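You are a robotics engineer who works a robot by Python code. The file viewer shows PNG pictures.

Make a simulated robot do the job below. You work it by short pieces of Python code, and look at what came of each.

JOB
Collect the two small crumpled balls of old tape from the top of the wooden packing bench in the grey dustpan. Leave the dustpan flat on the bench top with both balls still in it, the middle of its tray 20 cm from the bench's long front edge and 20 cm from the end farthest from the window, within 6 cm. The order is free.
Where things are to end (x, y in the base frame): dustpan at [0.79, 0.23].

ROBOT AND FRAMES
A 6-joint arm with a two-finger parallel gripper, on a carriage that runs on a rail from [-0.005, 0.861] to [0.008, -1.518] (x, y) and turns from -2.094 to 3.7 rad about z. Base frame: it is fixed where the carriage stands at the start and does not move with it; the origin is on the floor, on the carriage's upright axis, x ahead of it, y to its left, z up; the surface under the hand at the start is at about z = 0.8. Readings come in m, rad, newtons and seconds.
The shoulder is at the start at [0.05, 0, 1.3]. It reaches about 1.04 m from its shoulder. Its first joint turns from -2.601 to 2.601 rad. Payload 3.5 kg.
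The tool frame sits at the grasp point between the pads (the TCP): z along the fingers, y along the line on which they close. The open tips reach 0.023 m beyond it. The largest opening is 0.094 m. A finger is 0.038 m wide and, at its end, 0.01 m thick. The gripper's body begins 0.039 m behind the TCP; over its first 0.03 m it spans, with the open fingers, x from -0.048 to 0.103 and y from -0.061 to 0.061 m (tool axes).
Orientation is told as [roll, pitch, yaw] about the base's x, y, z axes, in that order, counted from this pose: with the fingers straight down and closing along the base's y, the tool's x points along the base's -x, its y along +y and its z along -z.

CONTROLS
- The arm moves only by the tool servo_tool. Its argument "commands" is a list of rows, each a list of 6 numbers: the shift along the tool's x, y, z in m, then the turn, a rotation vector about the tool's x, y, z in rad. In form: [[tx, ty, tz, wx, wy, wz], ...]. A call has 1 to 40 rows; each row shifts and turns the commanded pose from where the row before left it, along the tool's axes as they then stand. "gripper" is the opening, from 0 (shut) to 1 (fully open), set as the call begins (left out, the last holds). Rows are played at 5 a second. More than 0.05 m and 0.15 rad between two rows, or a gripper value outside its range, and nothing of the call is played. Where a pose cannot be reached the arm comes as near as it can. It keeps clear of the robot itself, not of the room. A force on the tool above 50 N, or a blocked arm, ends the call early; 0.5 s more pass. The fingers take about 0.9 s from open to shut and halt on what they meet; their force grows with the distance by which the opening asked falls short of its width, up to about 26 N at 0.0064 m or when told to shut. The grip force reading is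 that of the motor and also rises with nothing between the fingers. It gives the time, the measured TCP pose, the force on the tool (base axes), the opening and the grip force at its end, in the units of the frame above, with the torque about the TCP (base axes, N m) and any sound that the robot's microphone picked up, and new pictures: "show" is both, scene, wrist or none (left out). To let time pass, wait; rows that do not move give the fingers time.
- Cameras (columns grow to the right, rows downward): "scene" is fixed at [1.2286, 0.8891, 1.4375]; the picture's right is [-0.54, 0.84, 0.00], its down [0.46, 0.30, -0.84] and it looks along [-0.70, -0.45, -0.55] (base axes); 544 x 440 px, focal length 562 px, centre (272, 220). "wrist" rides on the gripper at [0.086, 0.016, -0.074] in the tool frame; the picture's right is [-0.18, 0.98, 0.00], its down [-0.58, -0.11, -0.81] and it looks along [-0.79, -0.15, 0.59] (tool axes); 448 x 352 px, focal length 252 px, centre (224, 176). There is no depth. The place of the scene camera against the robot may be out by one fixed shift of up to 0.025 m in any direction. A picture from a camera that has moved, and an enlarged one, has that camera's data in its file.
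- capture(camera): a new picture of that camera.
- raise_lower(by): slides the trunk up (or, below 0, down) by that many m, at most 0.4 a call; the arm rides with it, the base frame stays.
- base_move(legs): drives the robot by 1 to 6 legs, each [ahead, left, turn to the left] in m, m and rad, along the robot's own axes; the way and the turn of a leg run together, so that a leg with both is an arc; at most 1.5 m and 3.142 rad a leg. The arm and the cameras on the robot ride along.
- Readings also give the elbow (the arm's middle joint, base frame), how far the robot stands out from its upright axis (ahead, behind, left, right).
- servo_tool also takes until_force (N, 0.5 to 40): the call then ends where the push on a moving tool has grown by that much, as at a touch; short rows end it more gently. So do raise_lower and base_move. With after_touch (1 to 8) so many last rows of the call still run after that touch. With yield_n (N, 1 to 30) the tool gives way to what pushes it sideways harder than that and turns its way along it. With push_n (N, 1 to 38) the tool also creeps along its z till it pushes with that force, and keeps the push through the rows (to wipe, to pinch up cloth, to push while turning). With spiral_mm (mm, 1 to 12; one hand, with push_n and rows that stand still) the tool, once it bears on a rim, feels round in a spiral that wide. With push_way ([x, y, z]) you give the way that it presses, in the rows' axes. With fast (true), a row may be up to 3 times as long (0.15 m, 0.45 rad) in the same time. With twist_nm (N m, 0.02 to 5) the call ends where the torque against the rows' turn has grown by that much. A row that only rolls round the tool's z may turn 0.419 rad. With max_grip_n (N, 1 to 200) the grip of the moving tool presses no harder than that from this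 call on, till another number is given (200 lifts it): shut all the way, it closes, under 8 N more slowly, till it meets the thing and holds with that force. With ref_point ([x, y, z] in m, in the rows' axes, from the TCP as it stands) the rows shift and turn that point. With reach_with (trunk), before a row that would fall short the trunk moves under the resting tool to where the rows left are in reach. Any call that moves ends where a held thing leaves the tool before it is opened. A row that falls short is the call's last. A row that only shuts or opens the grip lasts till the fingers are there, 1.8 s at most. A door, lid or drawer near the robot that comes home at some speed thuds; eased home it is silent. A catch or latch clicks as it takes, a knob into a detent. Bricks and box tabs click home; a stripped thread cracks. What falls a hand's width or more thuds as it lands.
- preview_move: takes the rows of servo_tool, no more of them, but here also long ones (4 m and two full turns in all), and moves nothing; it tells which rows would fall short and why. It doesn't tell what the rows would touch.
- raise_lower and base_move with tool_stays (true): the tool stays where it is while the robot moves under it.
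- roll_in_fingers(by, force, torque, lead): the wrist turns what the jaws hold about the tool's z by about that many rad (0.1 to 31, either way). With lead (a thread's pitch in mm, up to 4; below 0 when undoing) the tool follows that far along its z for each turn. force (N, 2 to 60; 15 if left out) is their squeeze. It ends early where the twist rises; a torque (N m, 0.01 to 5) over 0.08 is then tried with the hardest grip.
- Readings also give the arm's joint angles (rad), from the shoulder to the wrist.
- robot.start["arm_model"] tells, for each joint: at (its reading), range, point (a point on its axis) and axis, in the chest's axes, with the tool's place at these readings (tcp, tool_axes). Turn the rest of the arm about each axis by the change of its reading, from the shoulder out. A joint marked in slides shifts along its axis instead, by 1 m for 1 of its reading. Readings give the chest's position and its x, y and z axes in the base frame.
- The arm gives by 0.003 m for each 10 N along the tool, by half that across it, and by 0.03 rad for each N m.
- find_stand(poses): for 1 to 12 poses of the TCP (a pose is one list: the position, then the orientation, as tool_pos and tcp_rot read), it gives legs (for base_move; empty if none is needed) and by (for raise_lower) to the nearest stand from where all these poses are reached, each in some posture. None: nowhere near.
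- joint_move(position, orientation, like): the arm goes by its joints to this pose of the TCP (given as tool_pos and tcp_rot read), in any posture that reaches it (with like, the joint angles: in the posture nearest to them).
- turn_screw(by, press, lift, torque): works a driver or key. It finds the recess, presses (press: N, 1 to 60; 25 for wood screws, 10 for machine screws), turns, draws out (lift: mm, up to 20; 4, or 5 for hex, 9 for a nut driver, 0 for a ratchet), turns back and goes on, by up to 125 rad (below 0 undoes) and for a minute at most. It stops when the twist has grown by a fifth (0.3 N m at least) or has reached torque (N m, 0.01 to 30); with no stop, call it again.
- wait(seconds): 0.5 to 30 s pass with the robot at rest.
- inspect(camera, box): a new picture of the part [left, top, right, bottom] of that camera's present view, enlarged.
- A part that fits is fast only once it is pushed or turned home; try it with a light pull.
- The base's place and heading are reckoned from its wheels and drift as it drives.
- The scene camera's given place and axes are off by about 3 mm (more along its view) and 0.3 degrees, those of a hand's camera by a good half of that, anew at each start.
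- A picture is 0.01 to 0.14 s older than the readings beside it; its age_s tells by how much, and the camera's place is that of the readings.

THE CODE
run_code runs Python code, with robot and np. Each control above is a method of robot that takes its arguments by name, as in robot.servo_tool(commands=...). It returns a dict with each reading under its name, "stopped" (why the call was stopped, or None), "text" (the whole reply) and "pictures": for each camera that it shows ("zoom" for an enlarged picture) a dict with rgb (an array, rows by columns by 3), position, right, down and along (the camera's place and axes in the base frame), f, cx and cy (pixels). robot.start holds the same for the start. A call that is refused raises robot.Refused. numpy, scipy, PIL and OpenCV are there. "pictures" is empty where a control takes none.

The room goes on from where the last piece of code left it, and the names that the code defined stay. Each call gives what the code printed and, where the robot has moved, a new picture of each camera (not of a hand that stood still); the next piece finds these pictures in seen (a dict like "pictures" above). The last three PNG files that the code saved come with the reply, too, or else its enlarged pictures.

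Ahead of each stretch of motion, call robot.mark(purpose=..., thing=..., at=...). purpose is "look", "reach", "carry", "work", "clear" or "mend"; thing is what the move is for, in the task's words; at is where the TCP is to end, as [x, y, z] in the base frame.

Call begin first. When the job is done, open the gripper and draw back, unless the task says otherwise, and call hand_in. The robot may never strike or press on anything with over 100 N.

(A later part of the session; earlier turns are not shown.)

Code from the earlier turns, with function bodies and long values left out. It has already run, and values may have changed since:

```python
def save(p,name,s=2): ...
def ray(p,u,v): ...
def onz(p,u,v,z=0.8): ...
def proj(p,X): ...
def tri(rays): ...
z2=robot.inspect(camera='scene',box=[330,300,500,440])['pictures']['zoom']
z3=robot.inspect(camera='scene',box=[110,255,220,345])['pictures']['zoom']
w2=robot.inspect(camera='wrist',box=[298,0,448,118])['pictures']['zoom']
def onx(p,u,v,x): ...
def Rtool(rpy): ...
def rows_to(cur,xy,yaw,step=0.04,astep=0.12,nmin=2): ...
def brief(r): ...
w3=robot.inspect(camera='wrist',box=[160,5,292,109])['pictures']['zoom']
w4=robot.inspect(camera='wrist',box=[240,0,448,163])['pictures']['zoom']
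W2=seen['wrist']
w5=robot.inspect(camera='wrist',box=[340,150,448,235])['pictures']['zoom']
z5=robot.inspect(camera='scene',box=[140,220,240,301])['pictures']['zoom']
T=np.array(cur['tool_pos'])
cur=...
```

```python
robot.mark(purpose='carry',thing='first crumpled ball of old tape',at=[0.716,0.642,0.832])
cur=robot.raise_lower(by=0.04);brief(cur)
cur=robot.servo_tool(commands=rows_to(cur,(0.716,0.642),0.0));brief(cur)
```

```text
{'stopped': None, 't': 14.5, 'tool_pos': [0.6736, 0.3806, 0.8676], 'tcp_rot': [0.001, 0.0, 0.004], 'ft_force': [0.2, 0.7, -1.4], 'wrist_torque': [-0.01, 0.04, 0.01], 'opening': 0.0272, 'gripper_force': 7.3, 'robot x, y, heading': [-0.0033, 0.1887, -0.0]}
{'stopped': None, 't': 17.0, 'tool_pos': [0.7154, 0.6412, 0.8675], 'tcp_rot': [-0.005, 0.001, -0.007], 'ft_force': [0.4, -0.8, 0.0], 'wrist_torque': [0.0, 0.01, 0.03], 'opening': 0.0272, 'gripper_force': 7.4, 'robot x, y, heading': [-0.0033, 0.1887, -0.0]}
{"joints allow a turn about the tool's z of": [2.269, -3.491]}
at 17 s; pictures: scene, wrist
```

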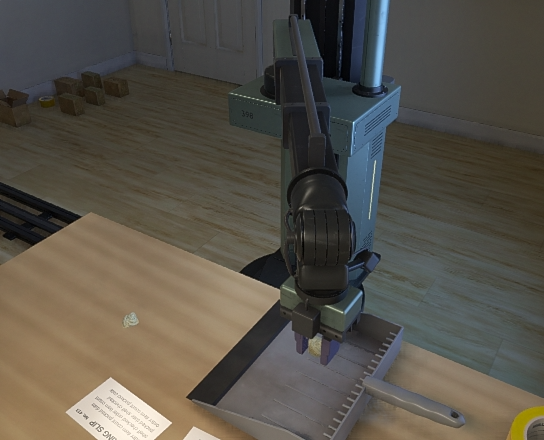

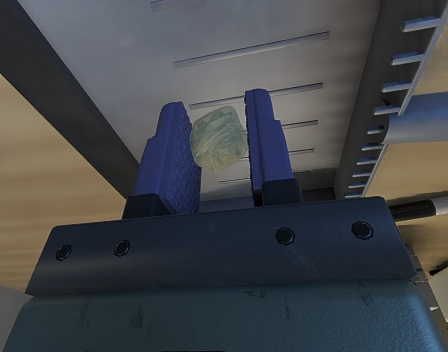

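```python
W3=seen['wrist']
print('rib',tri([ray(W3,174,64),ray(w4,675/2,58/2)]),tri([ray(W3,190,106.5),ray(w4,644/2,152/2)]))
cur=robot.raise_lower(by=0.8315-cur['tool_pos'][2],until_force=3);brief(cur)
robot.mark(purpose='clear',thing='first crumpled ball of old tape',at=[0.716,0.642,0.875])
cur=robot.servo_tool(commands=[[0]*6],gripper=0.6);brief(cur)
cur=robot.raise_lower(by=0.875-cur['tool_pos'][2]);brief(cur)
```

```text
rib (array([0.7025, 0.6134, 0.8028]), [np.float64(0.000482816888133016), np.float64(0.0004828168881328872)]) (array([0.7332, 0.6135, 0.8027]), [np.float64(0.0002710451786944654), np.float64(0.0002710451786945376)])
{'stopped': None, 't': 19.7, 'tool_pos': [0.7161, 0.6414, 0.831], 'tcp_rot': [-0.003, 0.0, -0.007], 'ft_force': [0.2, -0.2, -0.1], 'wrist_torque': [-0.01, -0.01, -0.01], 'opening': 0.0253, 'gripper_force': 7.6, 'robot x, y, heading': [-0.0033, 0.1887, -0.0]}
{'stopped': None, 't': 20.7, 'tool_pos': [0.7161, 0.6413, 0.8312], 'tcp_rot': [-0.003, 0.0, -0.007], 'ft_force': [-0.1, -0.3, -0.3], 'wrist_torque': [0.02, 0.03, 0.01], 'opening': 0.0563, 'gripper_force': 0.0, 'robot x, y, heading': [-0.0033, 0.1887, -0.0]}
{'mean force': [0.24, -0.16, 0.14], "joints allow a turn about the tool's z of": [2.269, -3.491]}
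{'stopped': None, 't': 21.9, 'tool_pos': [0.7158, 0.6401, 0.8746], 'tcp_rot': [-0.003, 0.001, -0.007], 'ft_force': [0.7, 0.0, 0.4], 'wrist_torque': [0.01, 0.02, 0.02], 'opening': 0.0563, 'gripper_force': 0.1, 'robot x, y, heading': [-0.0033, 0.1887, -0.0]}
at 22 s; pictures: scene, wrist
```

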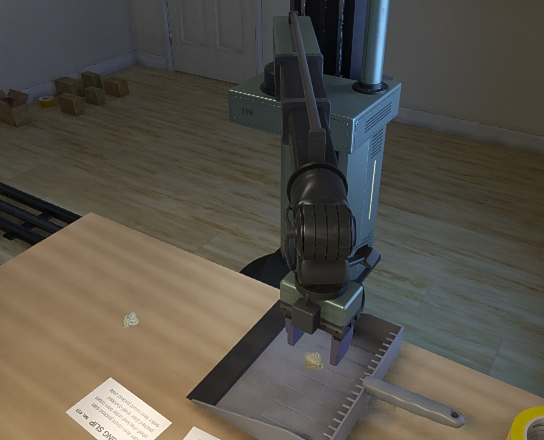

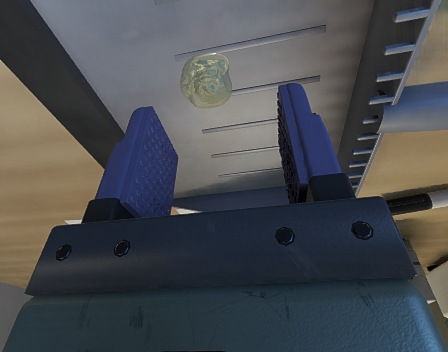

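```python
W4=seen['wrist'];print('b1 in tray',onz(W4,206,80,0.814))
robot.mark(purpose='reach',thing='second crumpled ball of old tape',at=[0.789,0.343,0.827])
cur=robot.servo_tool(commands=rows_to(cur,(0.789,0.343),0.0));brief(cur)
```

```text
b1 in tray [0.7129 0.6299 0.814 ]
{'stopped': None, 't': 25.0, 'tool_pos': [0.7887, 0.3447, 0.875], 'tcp_rot': [0.001, 0.004, 0.005], 'ft_force': [1.0, 0.0, 1.3], 'wrist_torque': [-0.02, 0.04, 0.02], 'opening': 0.0563, 'gripper_force': 0.1, 'robot x, y, heading': [-0.0033, 0.1887, -0.0]}
{"joints allow a turn about the tool's z of": [2.793, -3.142]}
at 25 s; pictures: scene, wrist
```

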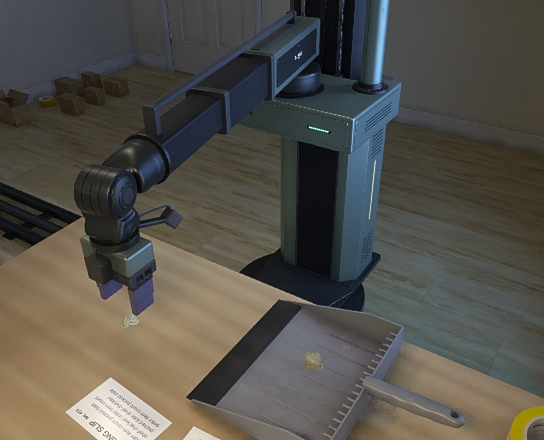

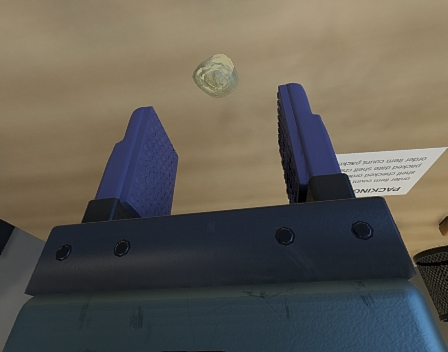

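```python
W5=seen['wrist'];b=onz(W5,215.5,75.5,0.811);print('b2',b)
assert np.abs(b[:2]-np.array(cur['tool_pos'][:2])).max()<0.007
cur=robot.raise_lower(by=0.8265-cur['tool_pos'][2],until_force=5);brief(cur)
if not cur['stopped']:
    cur=robot.servo_tool(commands=[[0]*6],gripper=0.0,max_grip_n=9);brief(cur)
```

```text
b2 [0.7876 0.3412 0.811 ]
{'stopped': None, 't': 28.4, 'tool_pos': [0.7897, 0.3449, 0.8263], 'tcp_rot': [0.001, 0.004, 0.005], 'ft_force': [0.0, -0.4, -0.5], 'wrist_torque': [-0.02, -0.03, 0.0], 'opening': 0.0563, 'gripper_force': 0.0, 'robot x, y, heading': [-0.0033, 0.1887, -0.0]}
{'stopped': None, 't': 31.0, 'tool_pos': [0.7891, 0.3445, 0.8265], 'tcp_rot': [0.001, 0.004, 0.005], 'ft_force': [0.8, 0.2, -0.1], 'wrist_torque': [0.01, -0.01, 0.02], 'opening': 0.0299, 'gripper_force': 7.6, 'robot x, y, heading': [-0.0033, 0.1887, -0.0]}
{'mean force': [-0.17, 0.12, 0.11], "joints allow a turn about the tool's z of": [2.793, -3.142]}
at 31 s; pictures: scene, wrist
```

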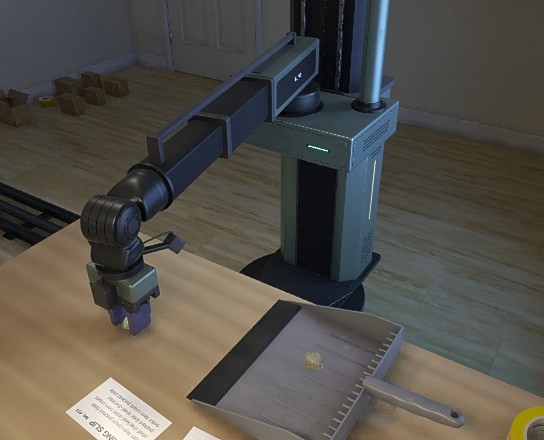

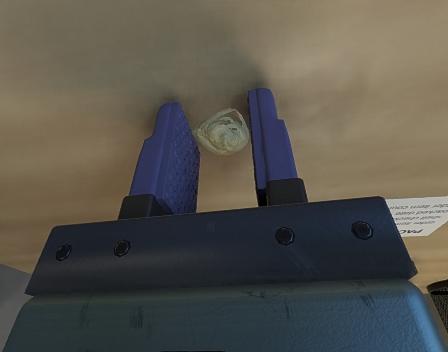

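```python
robot.mark(purpose='carry',thing='second crumpled ball of old tape',at=[0.775,0.645,0.83])
cur=robot.raise_lower(by=0.04);brief(cur)
assert not cur['stopped'] and cur['opening']>0.015
rows=rows_to(cur,(0.775,0.645),0.0);pv=robot.preview_move(commands=rows)['text'];print(pv)
assert 'every row' in pv
cur=robot.servo_tool(commands=rows);brief(cur)
```

```text
{'stopped': None, 't': 32.1, 'tool_pos': [0.7901, 0.3455, 0.867], 'tcp_rot': [0.001, 0.004, 0.005], 'ft_force': [-0.2, -0.4, 0.7], 'wrist_torque': [0.0, 0.01, -0.02], 'opening': 0.0299, 'gripper_force': 7.7, 'robot x, y, heading': [-0.0033, 0.1887, -0.0]}
every row is in reach
{'stopped': None, 't': 35.0, 'tool_pos': [0.7763, 0.6442, 0.8659], 'tcp_rot': [-0.005, 0.004, -0.005], 'ft_force': [-0.4, -0.1, -0.3], 'wrist_torque': [0.01, 0.01, 0.0], 'opening': 0.0299, 'gripper_force': 7.1, 'robot x, y, heading': [-0.0033, 0.1887, -0.0]}
{"joints allow a turn about the tool's z of": [2.443, -3.491]}
at 35 s; pictures: scene, wrist
```

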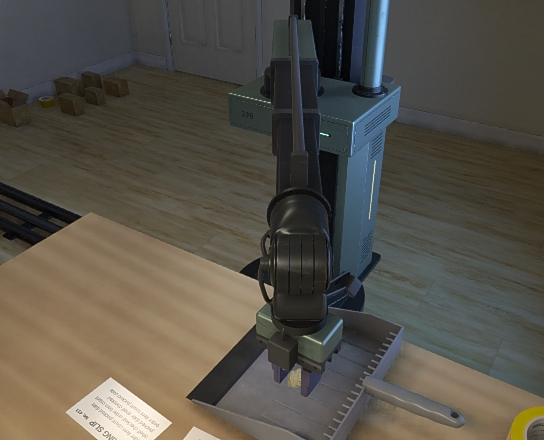

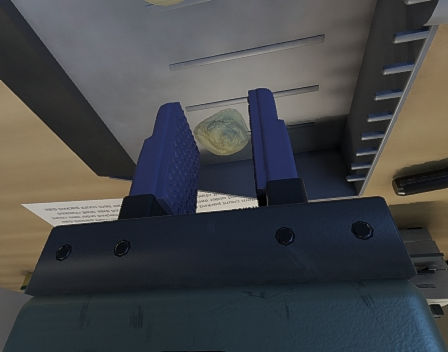

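```python
cur=robot.raise_lower(by=0.8295-cur['tool_pos'][2],until_force=3);brief(cur)
robot.mark(purpose='clear',thing='second crumpled ball of old tape',at=[0.775,0.645,0.91])
cur=robot.servo_tool(commands=[[0]*6],gripper=0.6);brief(cur)
cur=robot.raise_lower(by=0.91-cur['tool_pos'][2]);brief(cur)
```

```text
{'stopped': 'the force on the tool changed by as much as was asked; the commanded pose is now the measured one', 't': 38.0, 'tool_pos': [0.7755, 0.6441, 0.8298], 'tcp_rot': [-0.003, 0.004, -0.005], 'ft_force': [0.5, 0.6, 1.9], 'wrist_torque': [0.01, -0.04, -0.02], 'opening': 0.0299, 'gripper_force': 7.9, 'robot x, y, heading': [-0.0033, 0.1887, -0.0]}
{'stopped': None, 't': 38.8, 'tool_pos': [0.7755, 0.6441, 0.8296], 'tcp_rot': [-0.003, 0.004, -0.005], 'ft_force': [-0.3, -0.1, -1.1], 'wrist_torque': [-0.02, -0.01, 0.01], 'opening': 0.0561, 'gripper_force': 0.1, 'robot x, y, heading': [-0.0033, 0.1887, -0.0]}
{'mean force': [0.0, -0.04, 0.75], "joints allow a turn about the tool's z of": [2.443, -3.491]}
{'stopped': None, 't': 40.3, 'tool_pos': [0.7751, 0.6431, 0.9122], 'tcp_rot': [-0.003, 0.004, -0.005], 'ft_force': [-1.5, -0.5, -0.5], 'wrist_torque': [-0.01, 0.02, 0.03], 'opening': 0.0561, 'gripper_force': 0.0, 'robot x, y, heading': [-0.0033, 0.1887, -0.0]}
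at 40 s; pictures: scene, wrist
```

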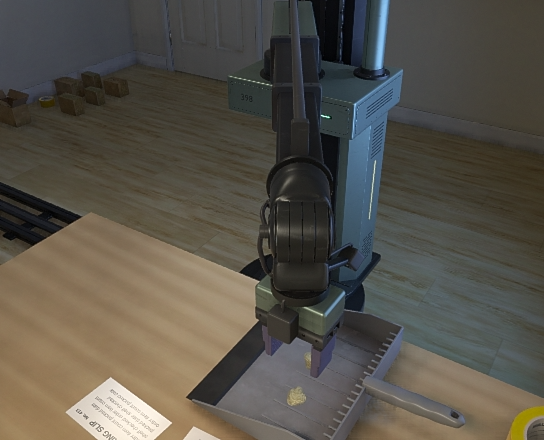

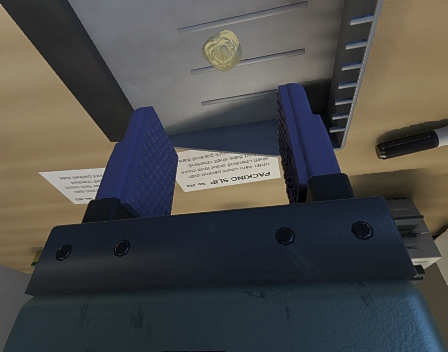

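```python
for xy in ((0.733,0.745),(0.733,0.752),(0.735,0.76)):
    print(xy,robot.preview_move(commands=rows_to(cur,xy,-np.pi/2))['text'])
print(cur['joint angles'])
# handle edges in wrist pictures W3/W4 and scene zoom
for z in (0.845,0.85,0.855):
    print(z,onz(W4,420,84,z),onz(W4,420,128,z),onz(z2,400/2,522/2,z),onz(z2,340/2,637/2,z))
```

```text
(0.733, 0.745) would fall short: row 14, 17 (row 14: joint 2, 3 at its end (1 is at the shoulder); short by 0.004 m and 0.052 rad; no clear posture reaches the last pose from here; with reach_with the robot looks for a place from which the rows are in reach)
(0.733, 0.752) would fall short: row 13, 16 (row 13: joint 2, 3 at its end (1 is at the shoulder); short by 0.009 m and 0.105 rad; no clear posture reaches the last pose from here; with reach_with the robot looks for a place from which the rows are in reach)
(0.735, 0.76) would fall short: row 11, 13, 16 (row 11: joint 2, 3 at its end (1 is at the shoulder); short by 0.006 m and 0.052 rad; no clear posture reaches the last pose from here; with reach_with the robot looks for a place from which the rows are in reach)
[-0.557, 0.0, 0.229, 0.229, -0.002, -1.574, 0.564]
0.845 [0.7144 0.7331 0.845 ] [0.7444 0.7446 0.845 ] [0.7161 0.7476 0.845 ] [0.7507 0.749  0.845 ]
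0.85 [0.7103 0.7294 0.85  ] [0.7389 0.7404 0.85  ] [0.7204 0.7488 0.85  ] [0.7547 0.7502 0.85  ]
0.855 [0.7062 0.7258 0.855 ] [0.7333 0.7362 0.855 ] [0.7248 0.75   0.855 ] [0.7588 0.7513 0.855 ]
at 40 s; pictures: scene, wrist
```

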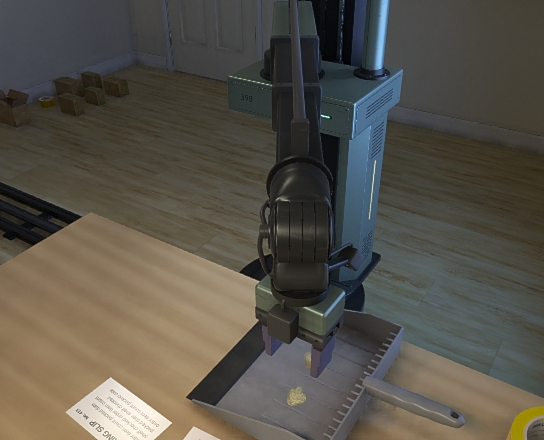

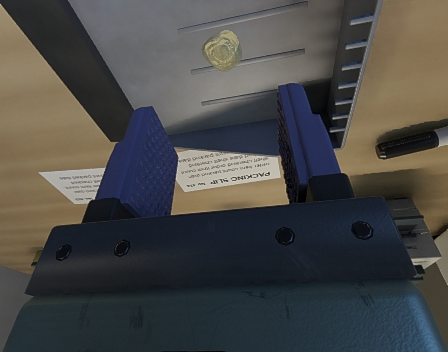

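```python
robot.mark(purpose='reach',thing='grey dustpan (handle)',at=[0.733,0.755,0.846])
cur=robot.base_move(legs=[[0,0.09,0]]);brief(cur)
rows=rows_to(cur,(0.733,0.755),-np.pi/2,astep=0.145);pv=robot.preview_move(commands=rows)['text'];print(pv)
assert 'every row' in pv
cur=robot.servo_tool(commands=rows,gripper=0.66);brief(cur)
```

```text
{'stopped': None, 't': 41.6, 'tool_pos': [0.7748, 0.7357, 0.9106], 'tcp_rot': [-0.003, 0.004, -0.003], 'ft_force': [-0.4, -1.0, 0.9], 'wrist_torque': [0.04, 0.01, 0.04], 'opening': 0.0561, 'gripper_force': 0.0, 'robot x, y, heading': [-0.0029, 0.2789, 0.008]}
every row is in reach
{'stopped': None, 't': 45.4, 'tool_pos': [0.7335, 0.7555, 0.9111], 'tcp_rot': [-0.006, -0.003, -1.574], 'ft_force': [-0.6, 1.0, 0.9], 'wrist_torque': [-0.01, -0.03, 0.02], 'opening': 0.0621, 'gripper_force': 0.0, 'robot x, y, heading': [-0.0029, 0.2794, 0.008]}
{"joints allow a turn about the tool's z of": [0.698, -5.061]}
at 45 s; pictures: scene, wrist
```

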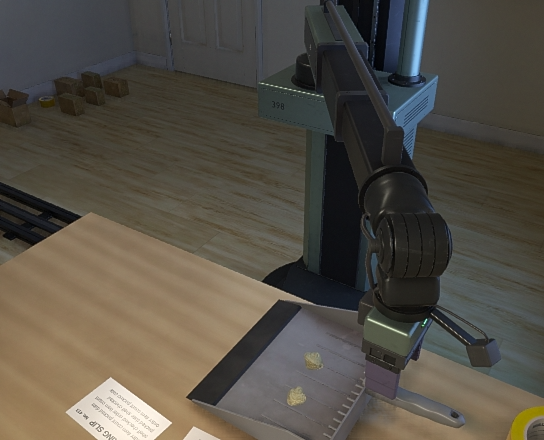

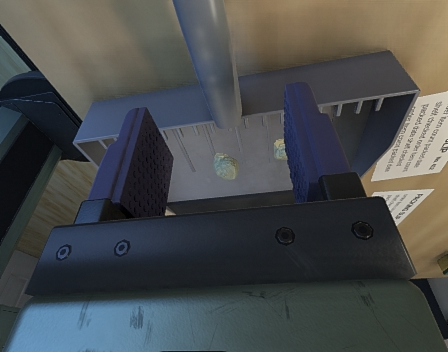

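```python
W6=seen['wrist']
print('back top corners',onz(W6,74,140,0.85),onz(W6,420,90,0.85),'bottom',onz(W6,93,102,0.801),onz(W6,390,50,0.801))
for z in (0.843,0.85):
    print(z,[ (onz(W6,a,v,z),onz(W6,b,v,z)) for a,b,v in ((173,224,1),(192,234,60),(207,241,105))])
```

```text
back top corners [0.6113 0.7266 0.85  ] [0.8512 0.7262 0.85  ] bottom [0.6091 0.7244 0.801 ] [0.8516 0.7256 0.801 ]
0.843 [(array([0.7161, 0.7981, 0.843 ]), array([0.7407, 0.7934, 0.843 ])), (array([0.7166, 0.7673, 0.843 ]), array([0.7408, 0.7628, 0.843 ])), (array([0.7174, 0.7342, 0.843 ]), array([0.7405, 0.7299, 0.843 ]))]
0.85 [(array([0.7178, 0.8003, 0.85  ]), array([0.7412, 0.7958, 0.85  ])), (array([0.7183, 0.771 , 0.85  ]), array([0.7413, 0.7666, 0.85  ])), (array([0.7191, 0.7395, 0.85  ]), array([0.741 , 0.7354, 0.85  ]))]
at 45 s; pictures: none, as the robot has not moved
```

```python
cur=robot.raise_lower(by=0.846-cur['tool_pos'][2]);brief(cur)
cur=robot.servo_tool(commands=[[0]*6],gripper=0.0,max_grip_n=200);brief(cur)
```

```text
{'stopped': None, 't': 46.6, 'tool_pos': [0.7328, 0.7561, 0.844], 'tcp_rot': [-0.006, -0.003, -1.574], 'ft_force': [0.3, 0.2, 0.3], 'wrist_torque': [0.0, -0.01, -0.01], 'opening': 0.0621, 'gripper_force': 0.0, 'robot x, y, heading': [-0.0029, 0.2794, 0.008]}
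{'stopped': None, 't': 47.6, 'tool_pos': [0.7328, 0.7562, 0.844], 'tcp_rot': [-0.005, -0.002, -1.571], 'ft_force': [-0.7, -1.1, -0.8], 'wrist_torque': [0.05, -0.11, -0.03], 'opening': 0.0219, 'gripper_force': 25.6, 'robot x, y, heading': [-0.0029, 0.2794, 0.008]}
{'mean force': [0.1, 0.38, 0.15], "joints allow a turn about the tool's z of": [0.698, -5.061]}
at 48 s; pictures: scene, wrist
```

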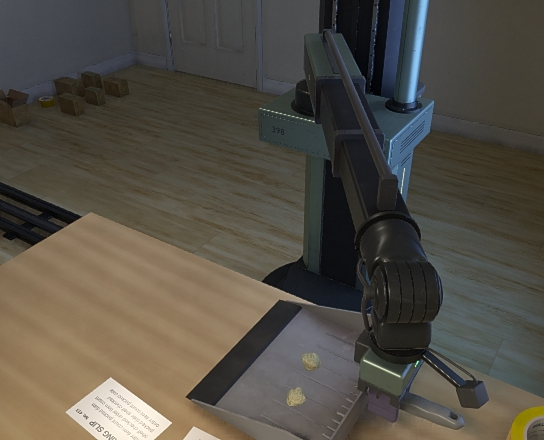

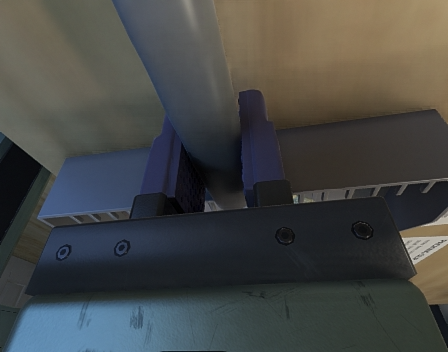

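```python
W7=seen['wrist'];G=dict(cur)
robot.mark(purpose='carry',thing='grey dustpan with both balls',at=[0.79,0.364,0.844])
cur=robot.raise_lower(by=0.025);brief(cur)
z6=robot.inspect(camera='scene',box=[170,270,380,440])['pictures']['zoom'];save(z6,'z6.png')
```

```text
{'stopped': None, 't': 48.7, 'tool_pos': [0.7331, 0.7563, 0.8702], 'tcp_rot': [-0.004, -0.006, -1.574], 'ft_force': [0.2, 0.1, -2.7], 'wrist_torque': [0.25, 0.01, 0.04], 'opening': 0.0219, 'gripper_force': 25.7, 'robot x, y, heading': [-0.0029, 0.2794, 0.008]}
at 49 s; pictures: scene, wrist, z6.png
```

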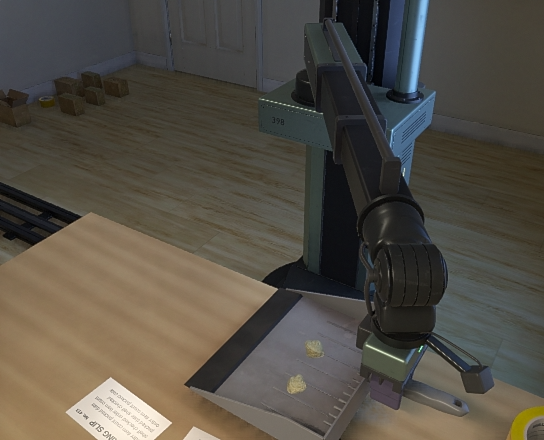

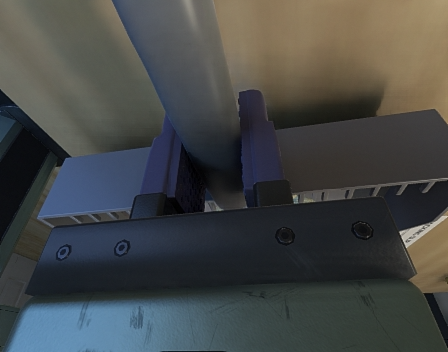

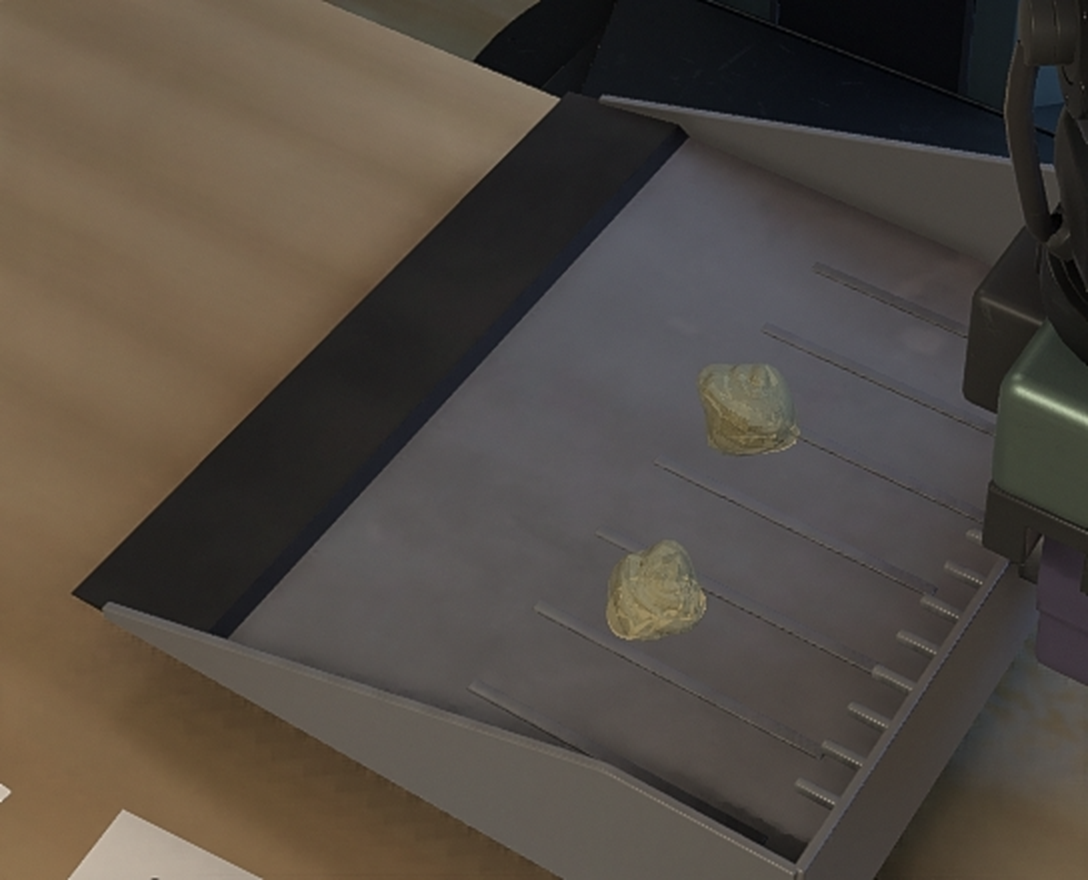

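```python
rows=rows_to(cur,(0.79,0.365),-np.pi/2,step=0.026);pv=robot.preview_move(commands=rows)['text'];print(len(rows),pv)
assert 'every row' in pv
cur=robot.servo_tool(commands=rows);brief(cur)
```

```text
23 every row is in reach
{'stopped': None, 't': 53.7, 'tool_pos': [0.7905, 0.3649, 0.8713], 'tcp_rot': [-0.004, -0.004, -1.574], 'ft_force': [0.8, 0.4, -2.9], 'wrist_torque': [0.26, -0.01, 0.02], 'opening': 0.0219, 'gripper_force': 25.9, 'robot x, y, heading': [-0.0029, 0.2794, 0.008]}
{"joints allow a turn about the tool's z of": [1.222, -4.538]}
at 54 s; pictures: scene, wrist
```

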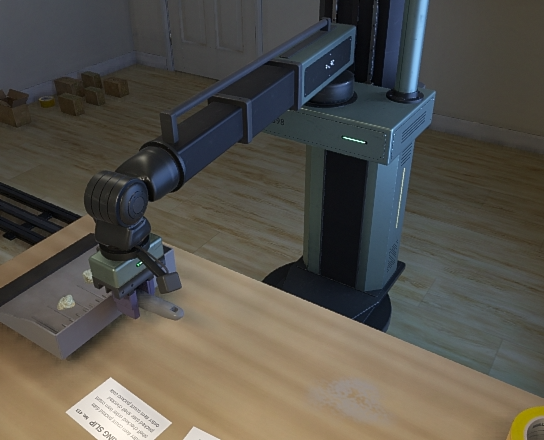

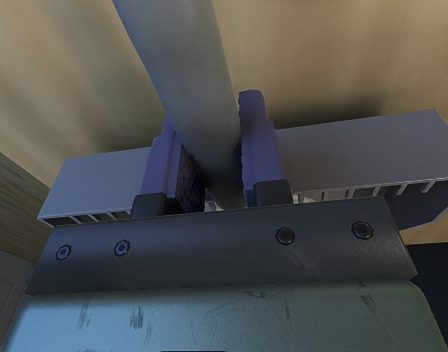

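```python
cur=robot.raise_lower(by=0.8438-cur['tool_pos'][2],until_force=6);brief(cur)
```

```text
{'stopped': 'the force on the tool changed by as much as was asked; the commanded pose is now the measured one', 't': 56.1, 'tool_pos': [0.7919, 0.3658, 0.8452], 'tcp_rot': [-0.003, -0.003, -1.574], 'ft_force': [0.6, 0.0, -2.7], 'wrist_torque': [0.29, -0.03, 0.0], 'opening': 0.0219, 'gripper_force': 25.3, 'robot x, y, heading': [-0.0029, 0.2794, 0.008]}
at 56 s; pictures: scene, wrist
```

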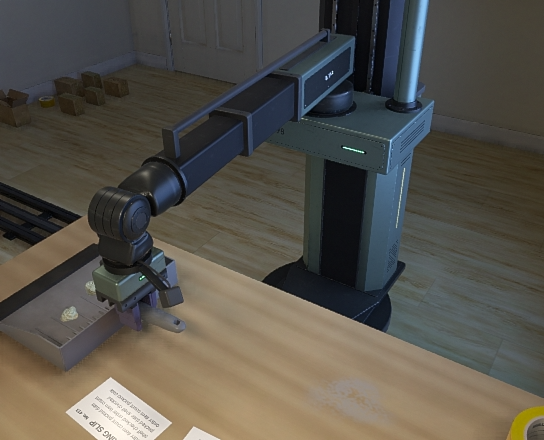

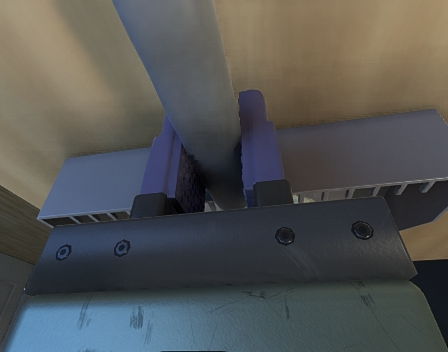

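```python
robot.mark(purpose='clear',thing='grey dustpan',at=[0.791,0.366,0.99])
cur=robot.servo_tool(commands=[[0]*6],gripper=0.8);brief(cur)
cur=robot.raise_lower(by=0.145);brief(cur)
z7=robot.inspect(camera='scene',box=[0,205,210,375])['pictures']['zoom'];save(z7,'z7.png')
```

```text
{'stopped': None, 't': 57.0, 'tool_pos': [0.7904, 0.3654, 0.8455], 'tcp_rot': [0.0, -0.001, -1.574], 'ft_force': [0.1, -0.6, -0.3], 'wrist_torque': [-0.01, -0.04, 0.02], 'opening': 0.0755, 'gripper_force': 0.0, 'robot x, y, heading': [-0.0029, 0.2794, 0.008]}
{'mean force': [-0.09, -0.15, -0.83], "joints allow a turn about the tool's z of": [1.222, -4.712]}
{'stopped': None, 't': 59.3, 'tool_pos': [0.7901, 0.365, 0.9891], 'tcp_rot': [0.0, -0.001, -1.574], 'ft_force': [0.4, 0.4, 0.7], 'wrist_torque': [0.01, -0.01, -0.02], 'opening': 0.0755, 'gripper_force': 0.1, 'robot x, y, heading': [-0.0029, 0.2794, 0.008]}
at 59 s; pictures: scene, wrist, z7.png
```

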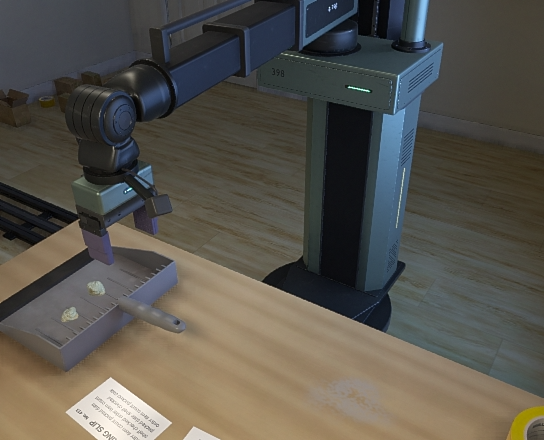

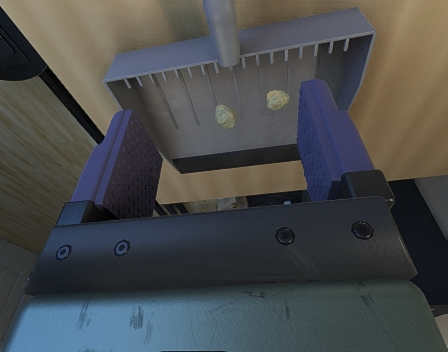

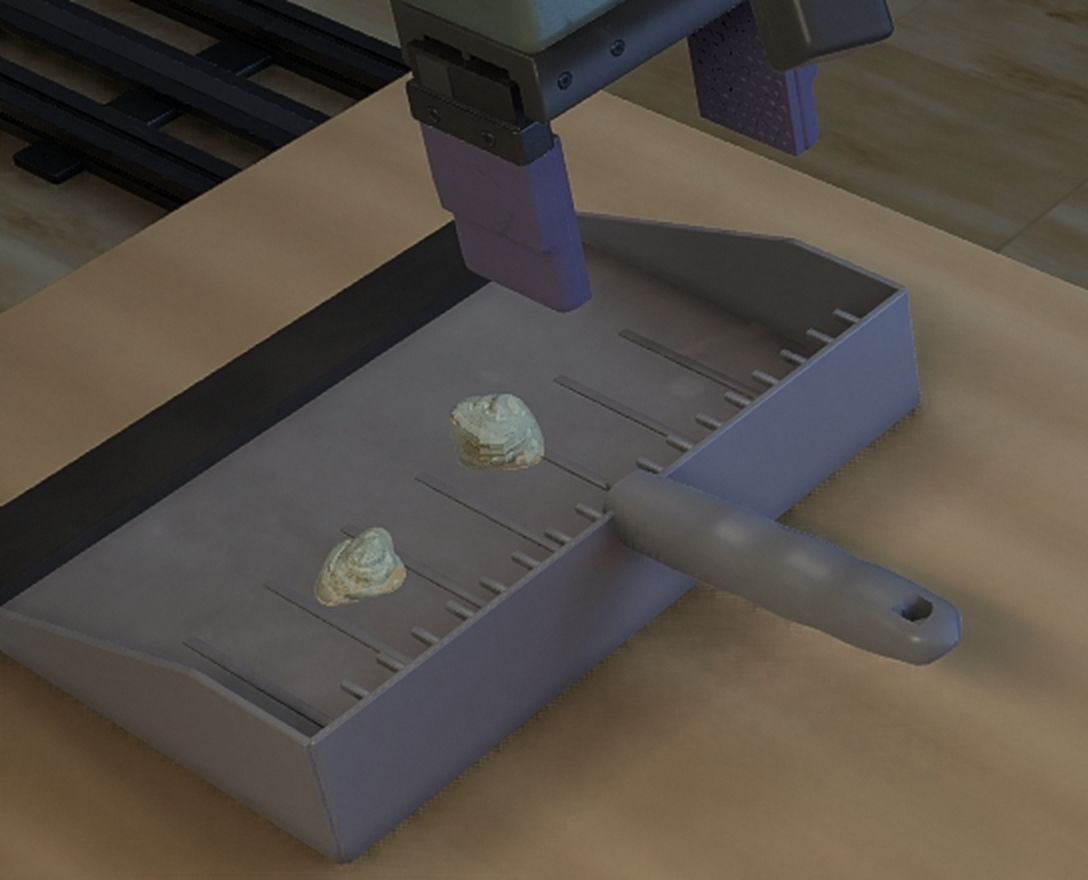

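```python
W8=seen['wrist']
a=onz(z7,920/2,402/2);b=onz(z7,343/2,863/2);print('scene back corners',a,b)
c=onz(W8,118,54);d=onz(W8,357,7);e=onz(W8,180,174);print('wrist back corners, lip',c,d,e)
mid=np.array([(c[0]+d[0])/2,((c[1]+d[1])/2+e[1])/2]);print('tray middle',mid)
print('front edge',onz(W8,50,68),'end edge',onz(W8,240,196))
```

```text
scene back corners [0.6733 0.3308 0.8   ] [0.917  0.3282 0.8   ]
wrist back corners, lip [0.6706 0.3357 0.8   ] [0.9101 0.3353 0.8   ] [0.6662 0.1193 0.8   ]
tray middle [0.7903 0.2274]
front edge [0.5878 0.3352 0.8   ] end edge [0.7592 0.0276 0.8   ]
at 59 s; pictures: none, as the robot has not moved
```

Request:
hand_in()

```text
Handed in.
```

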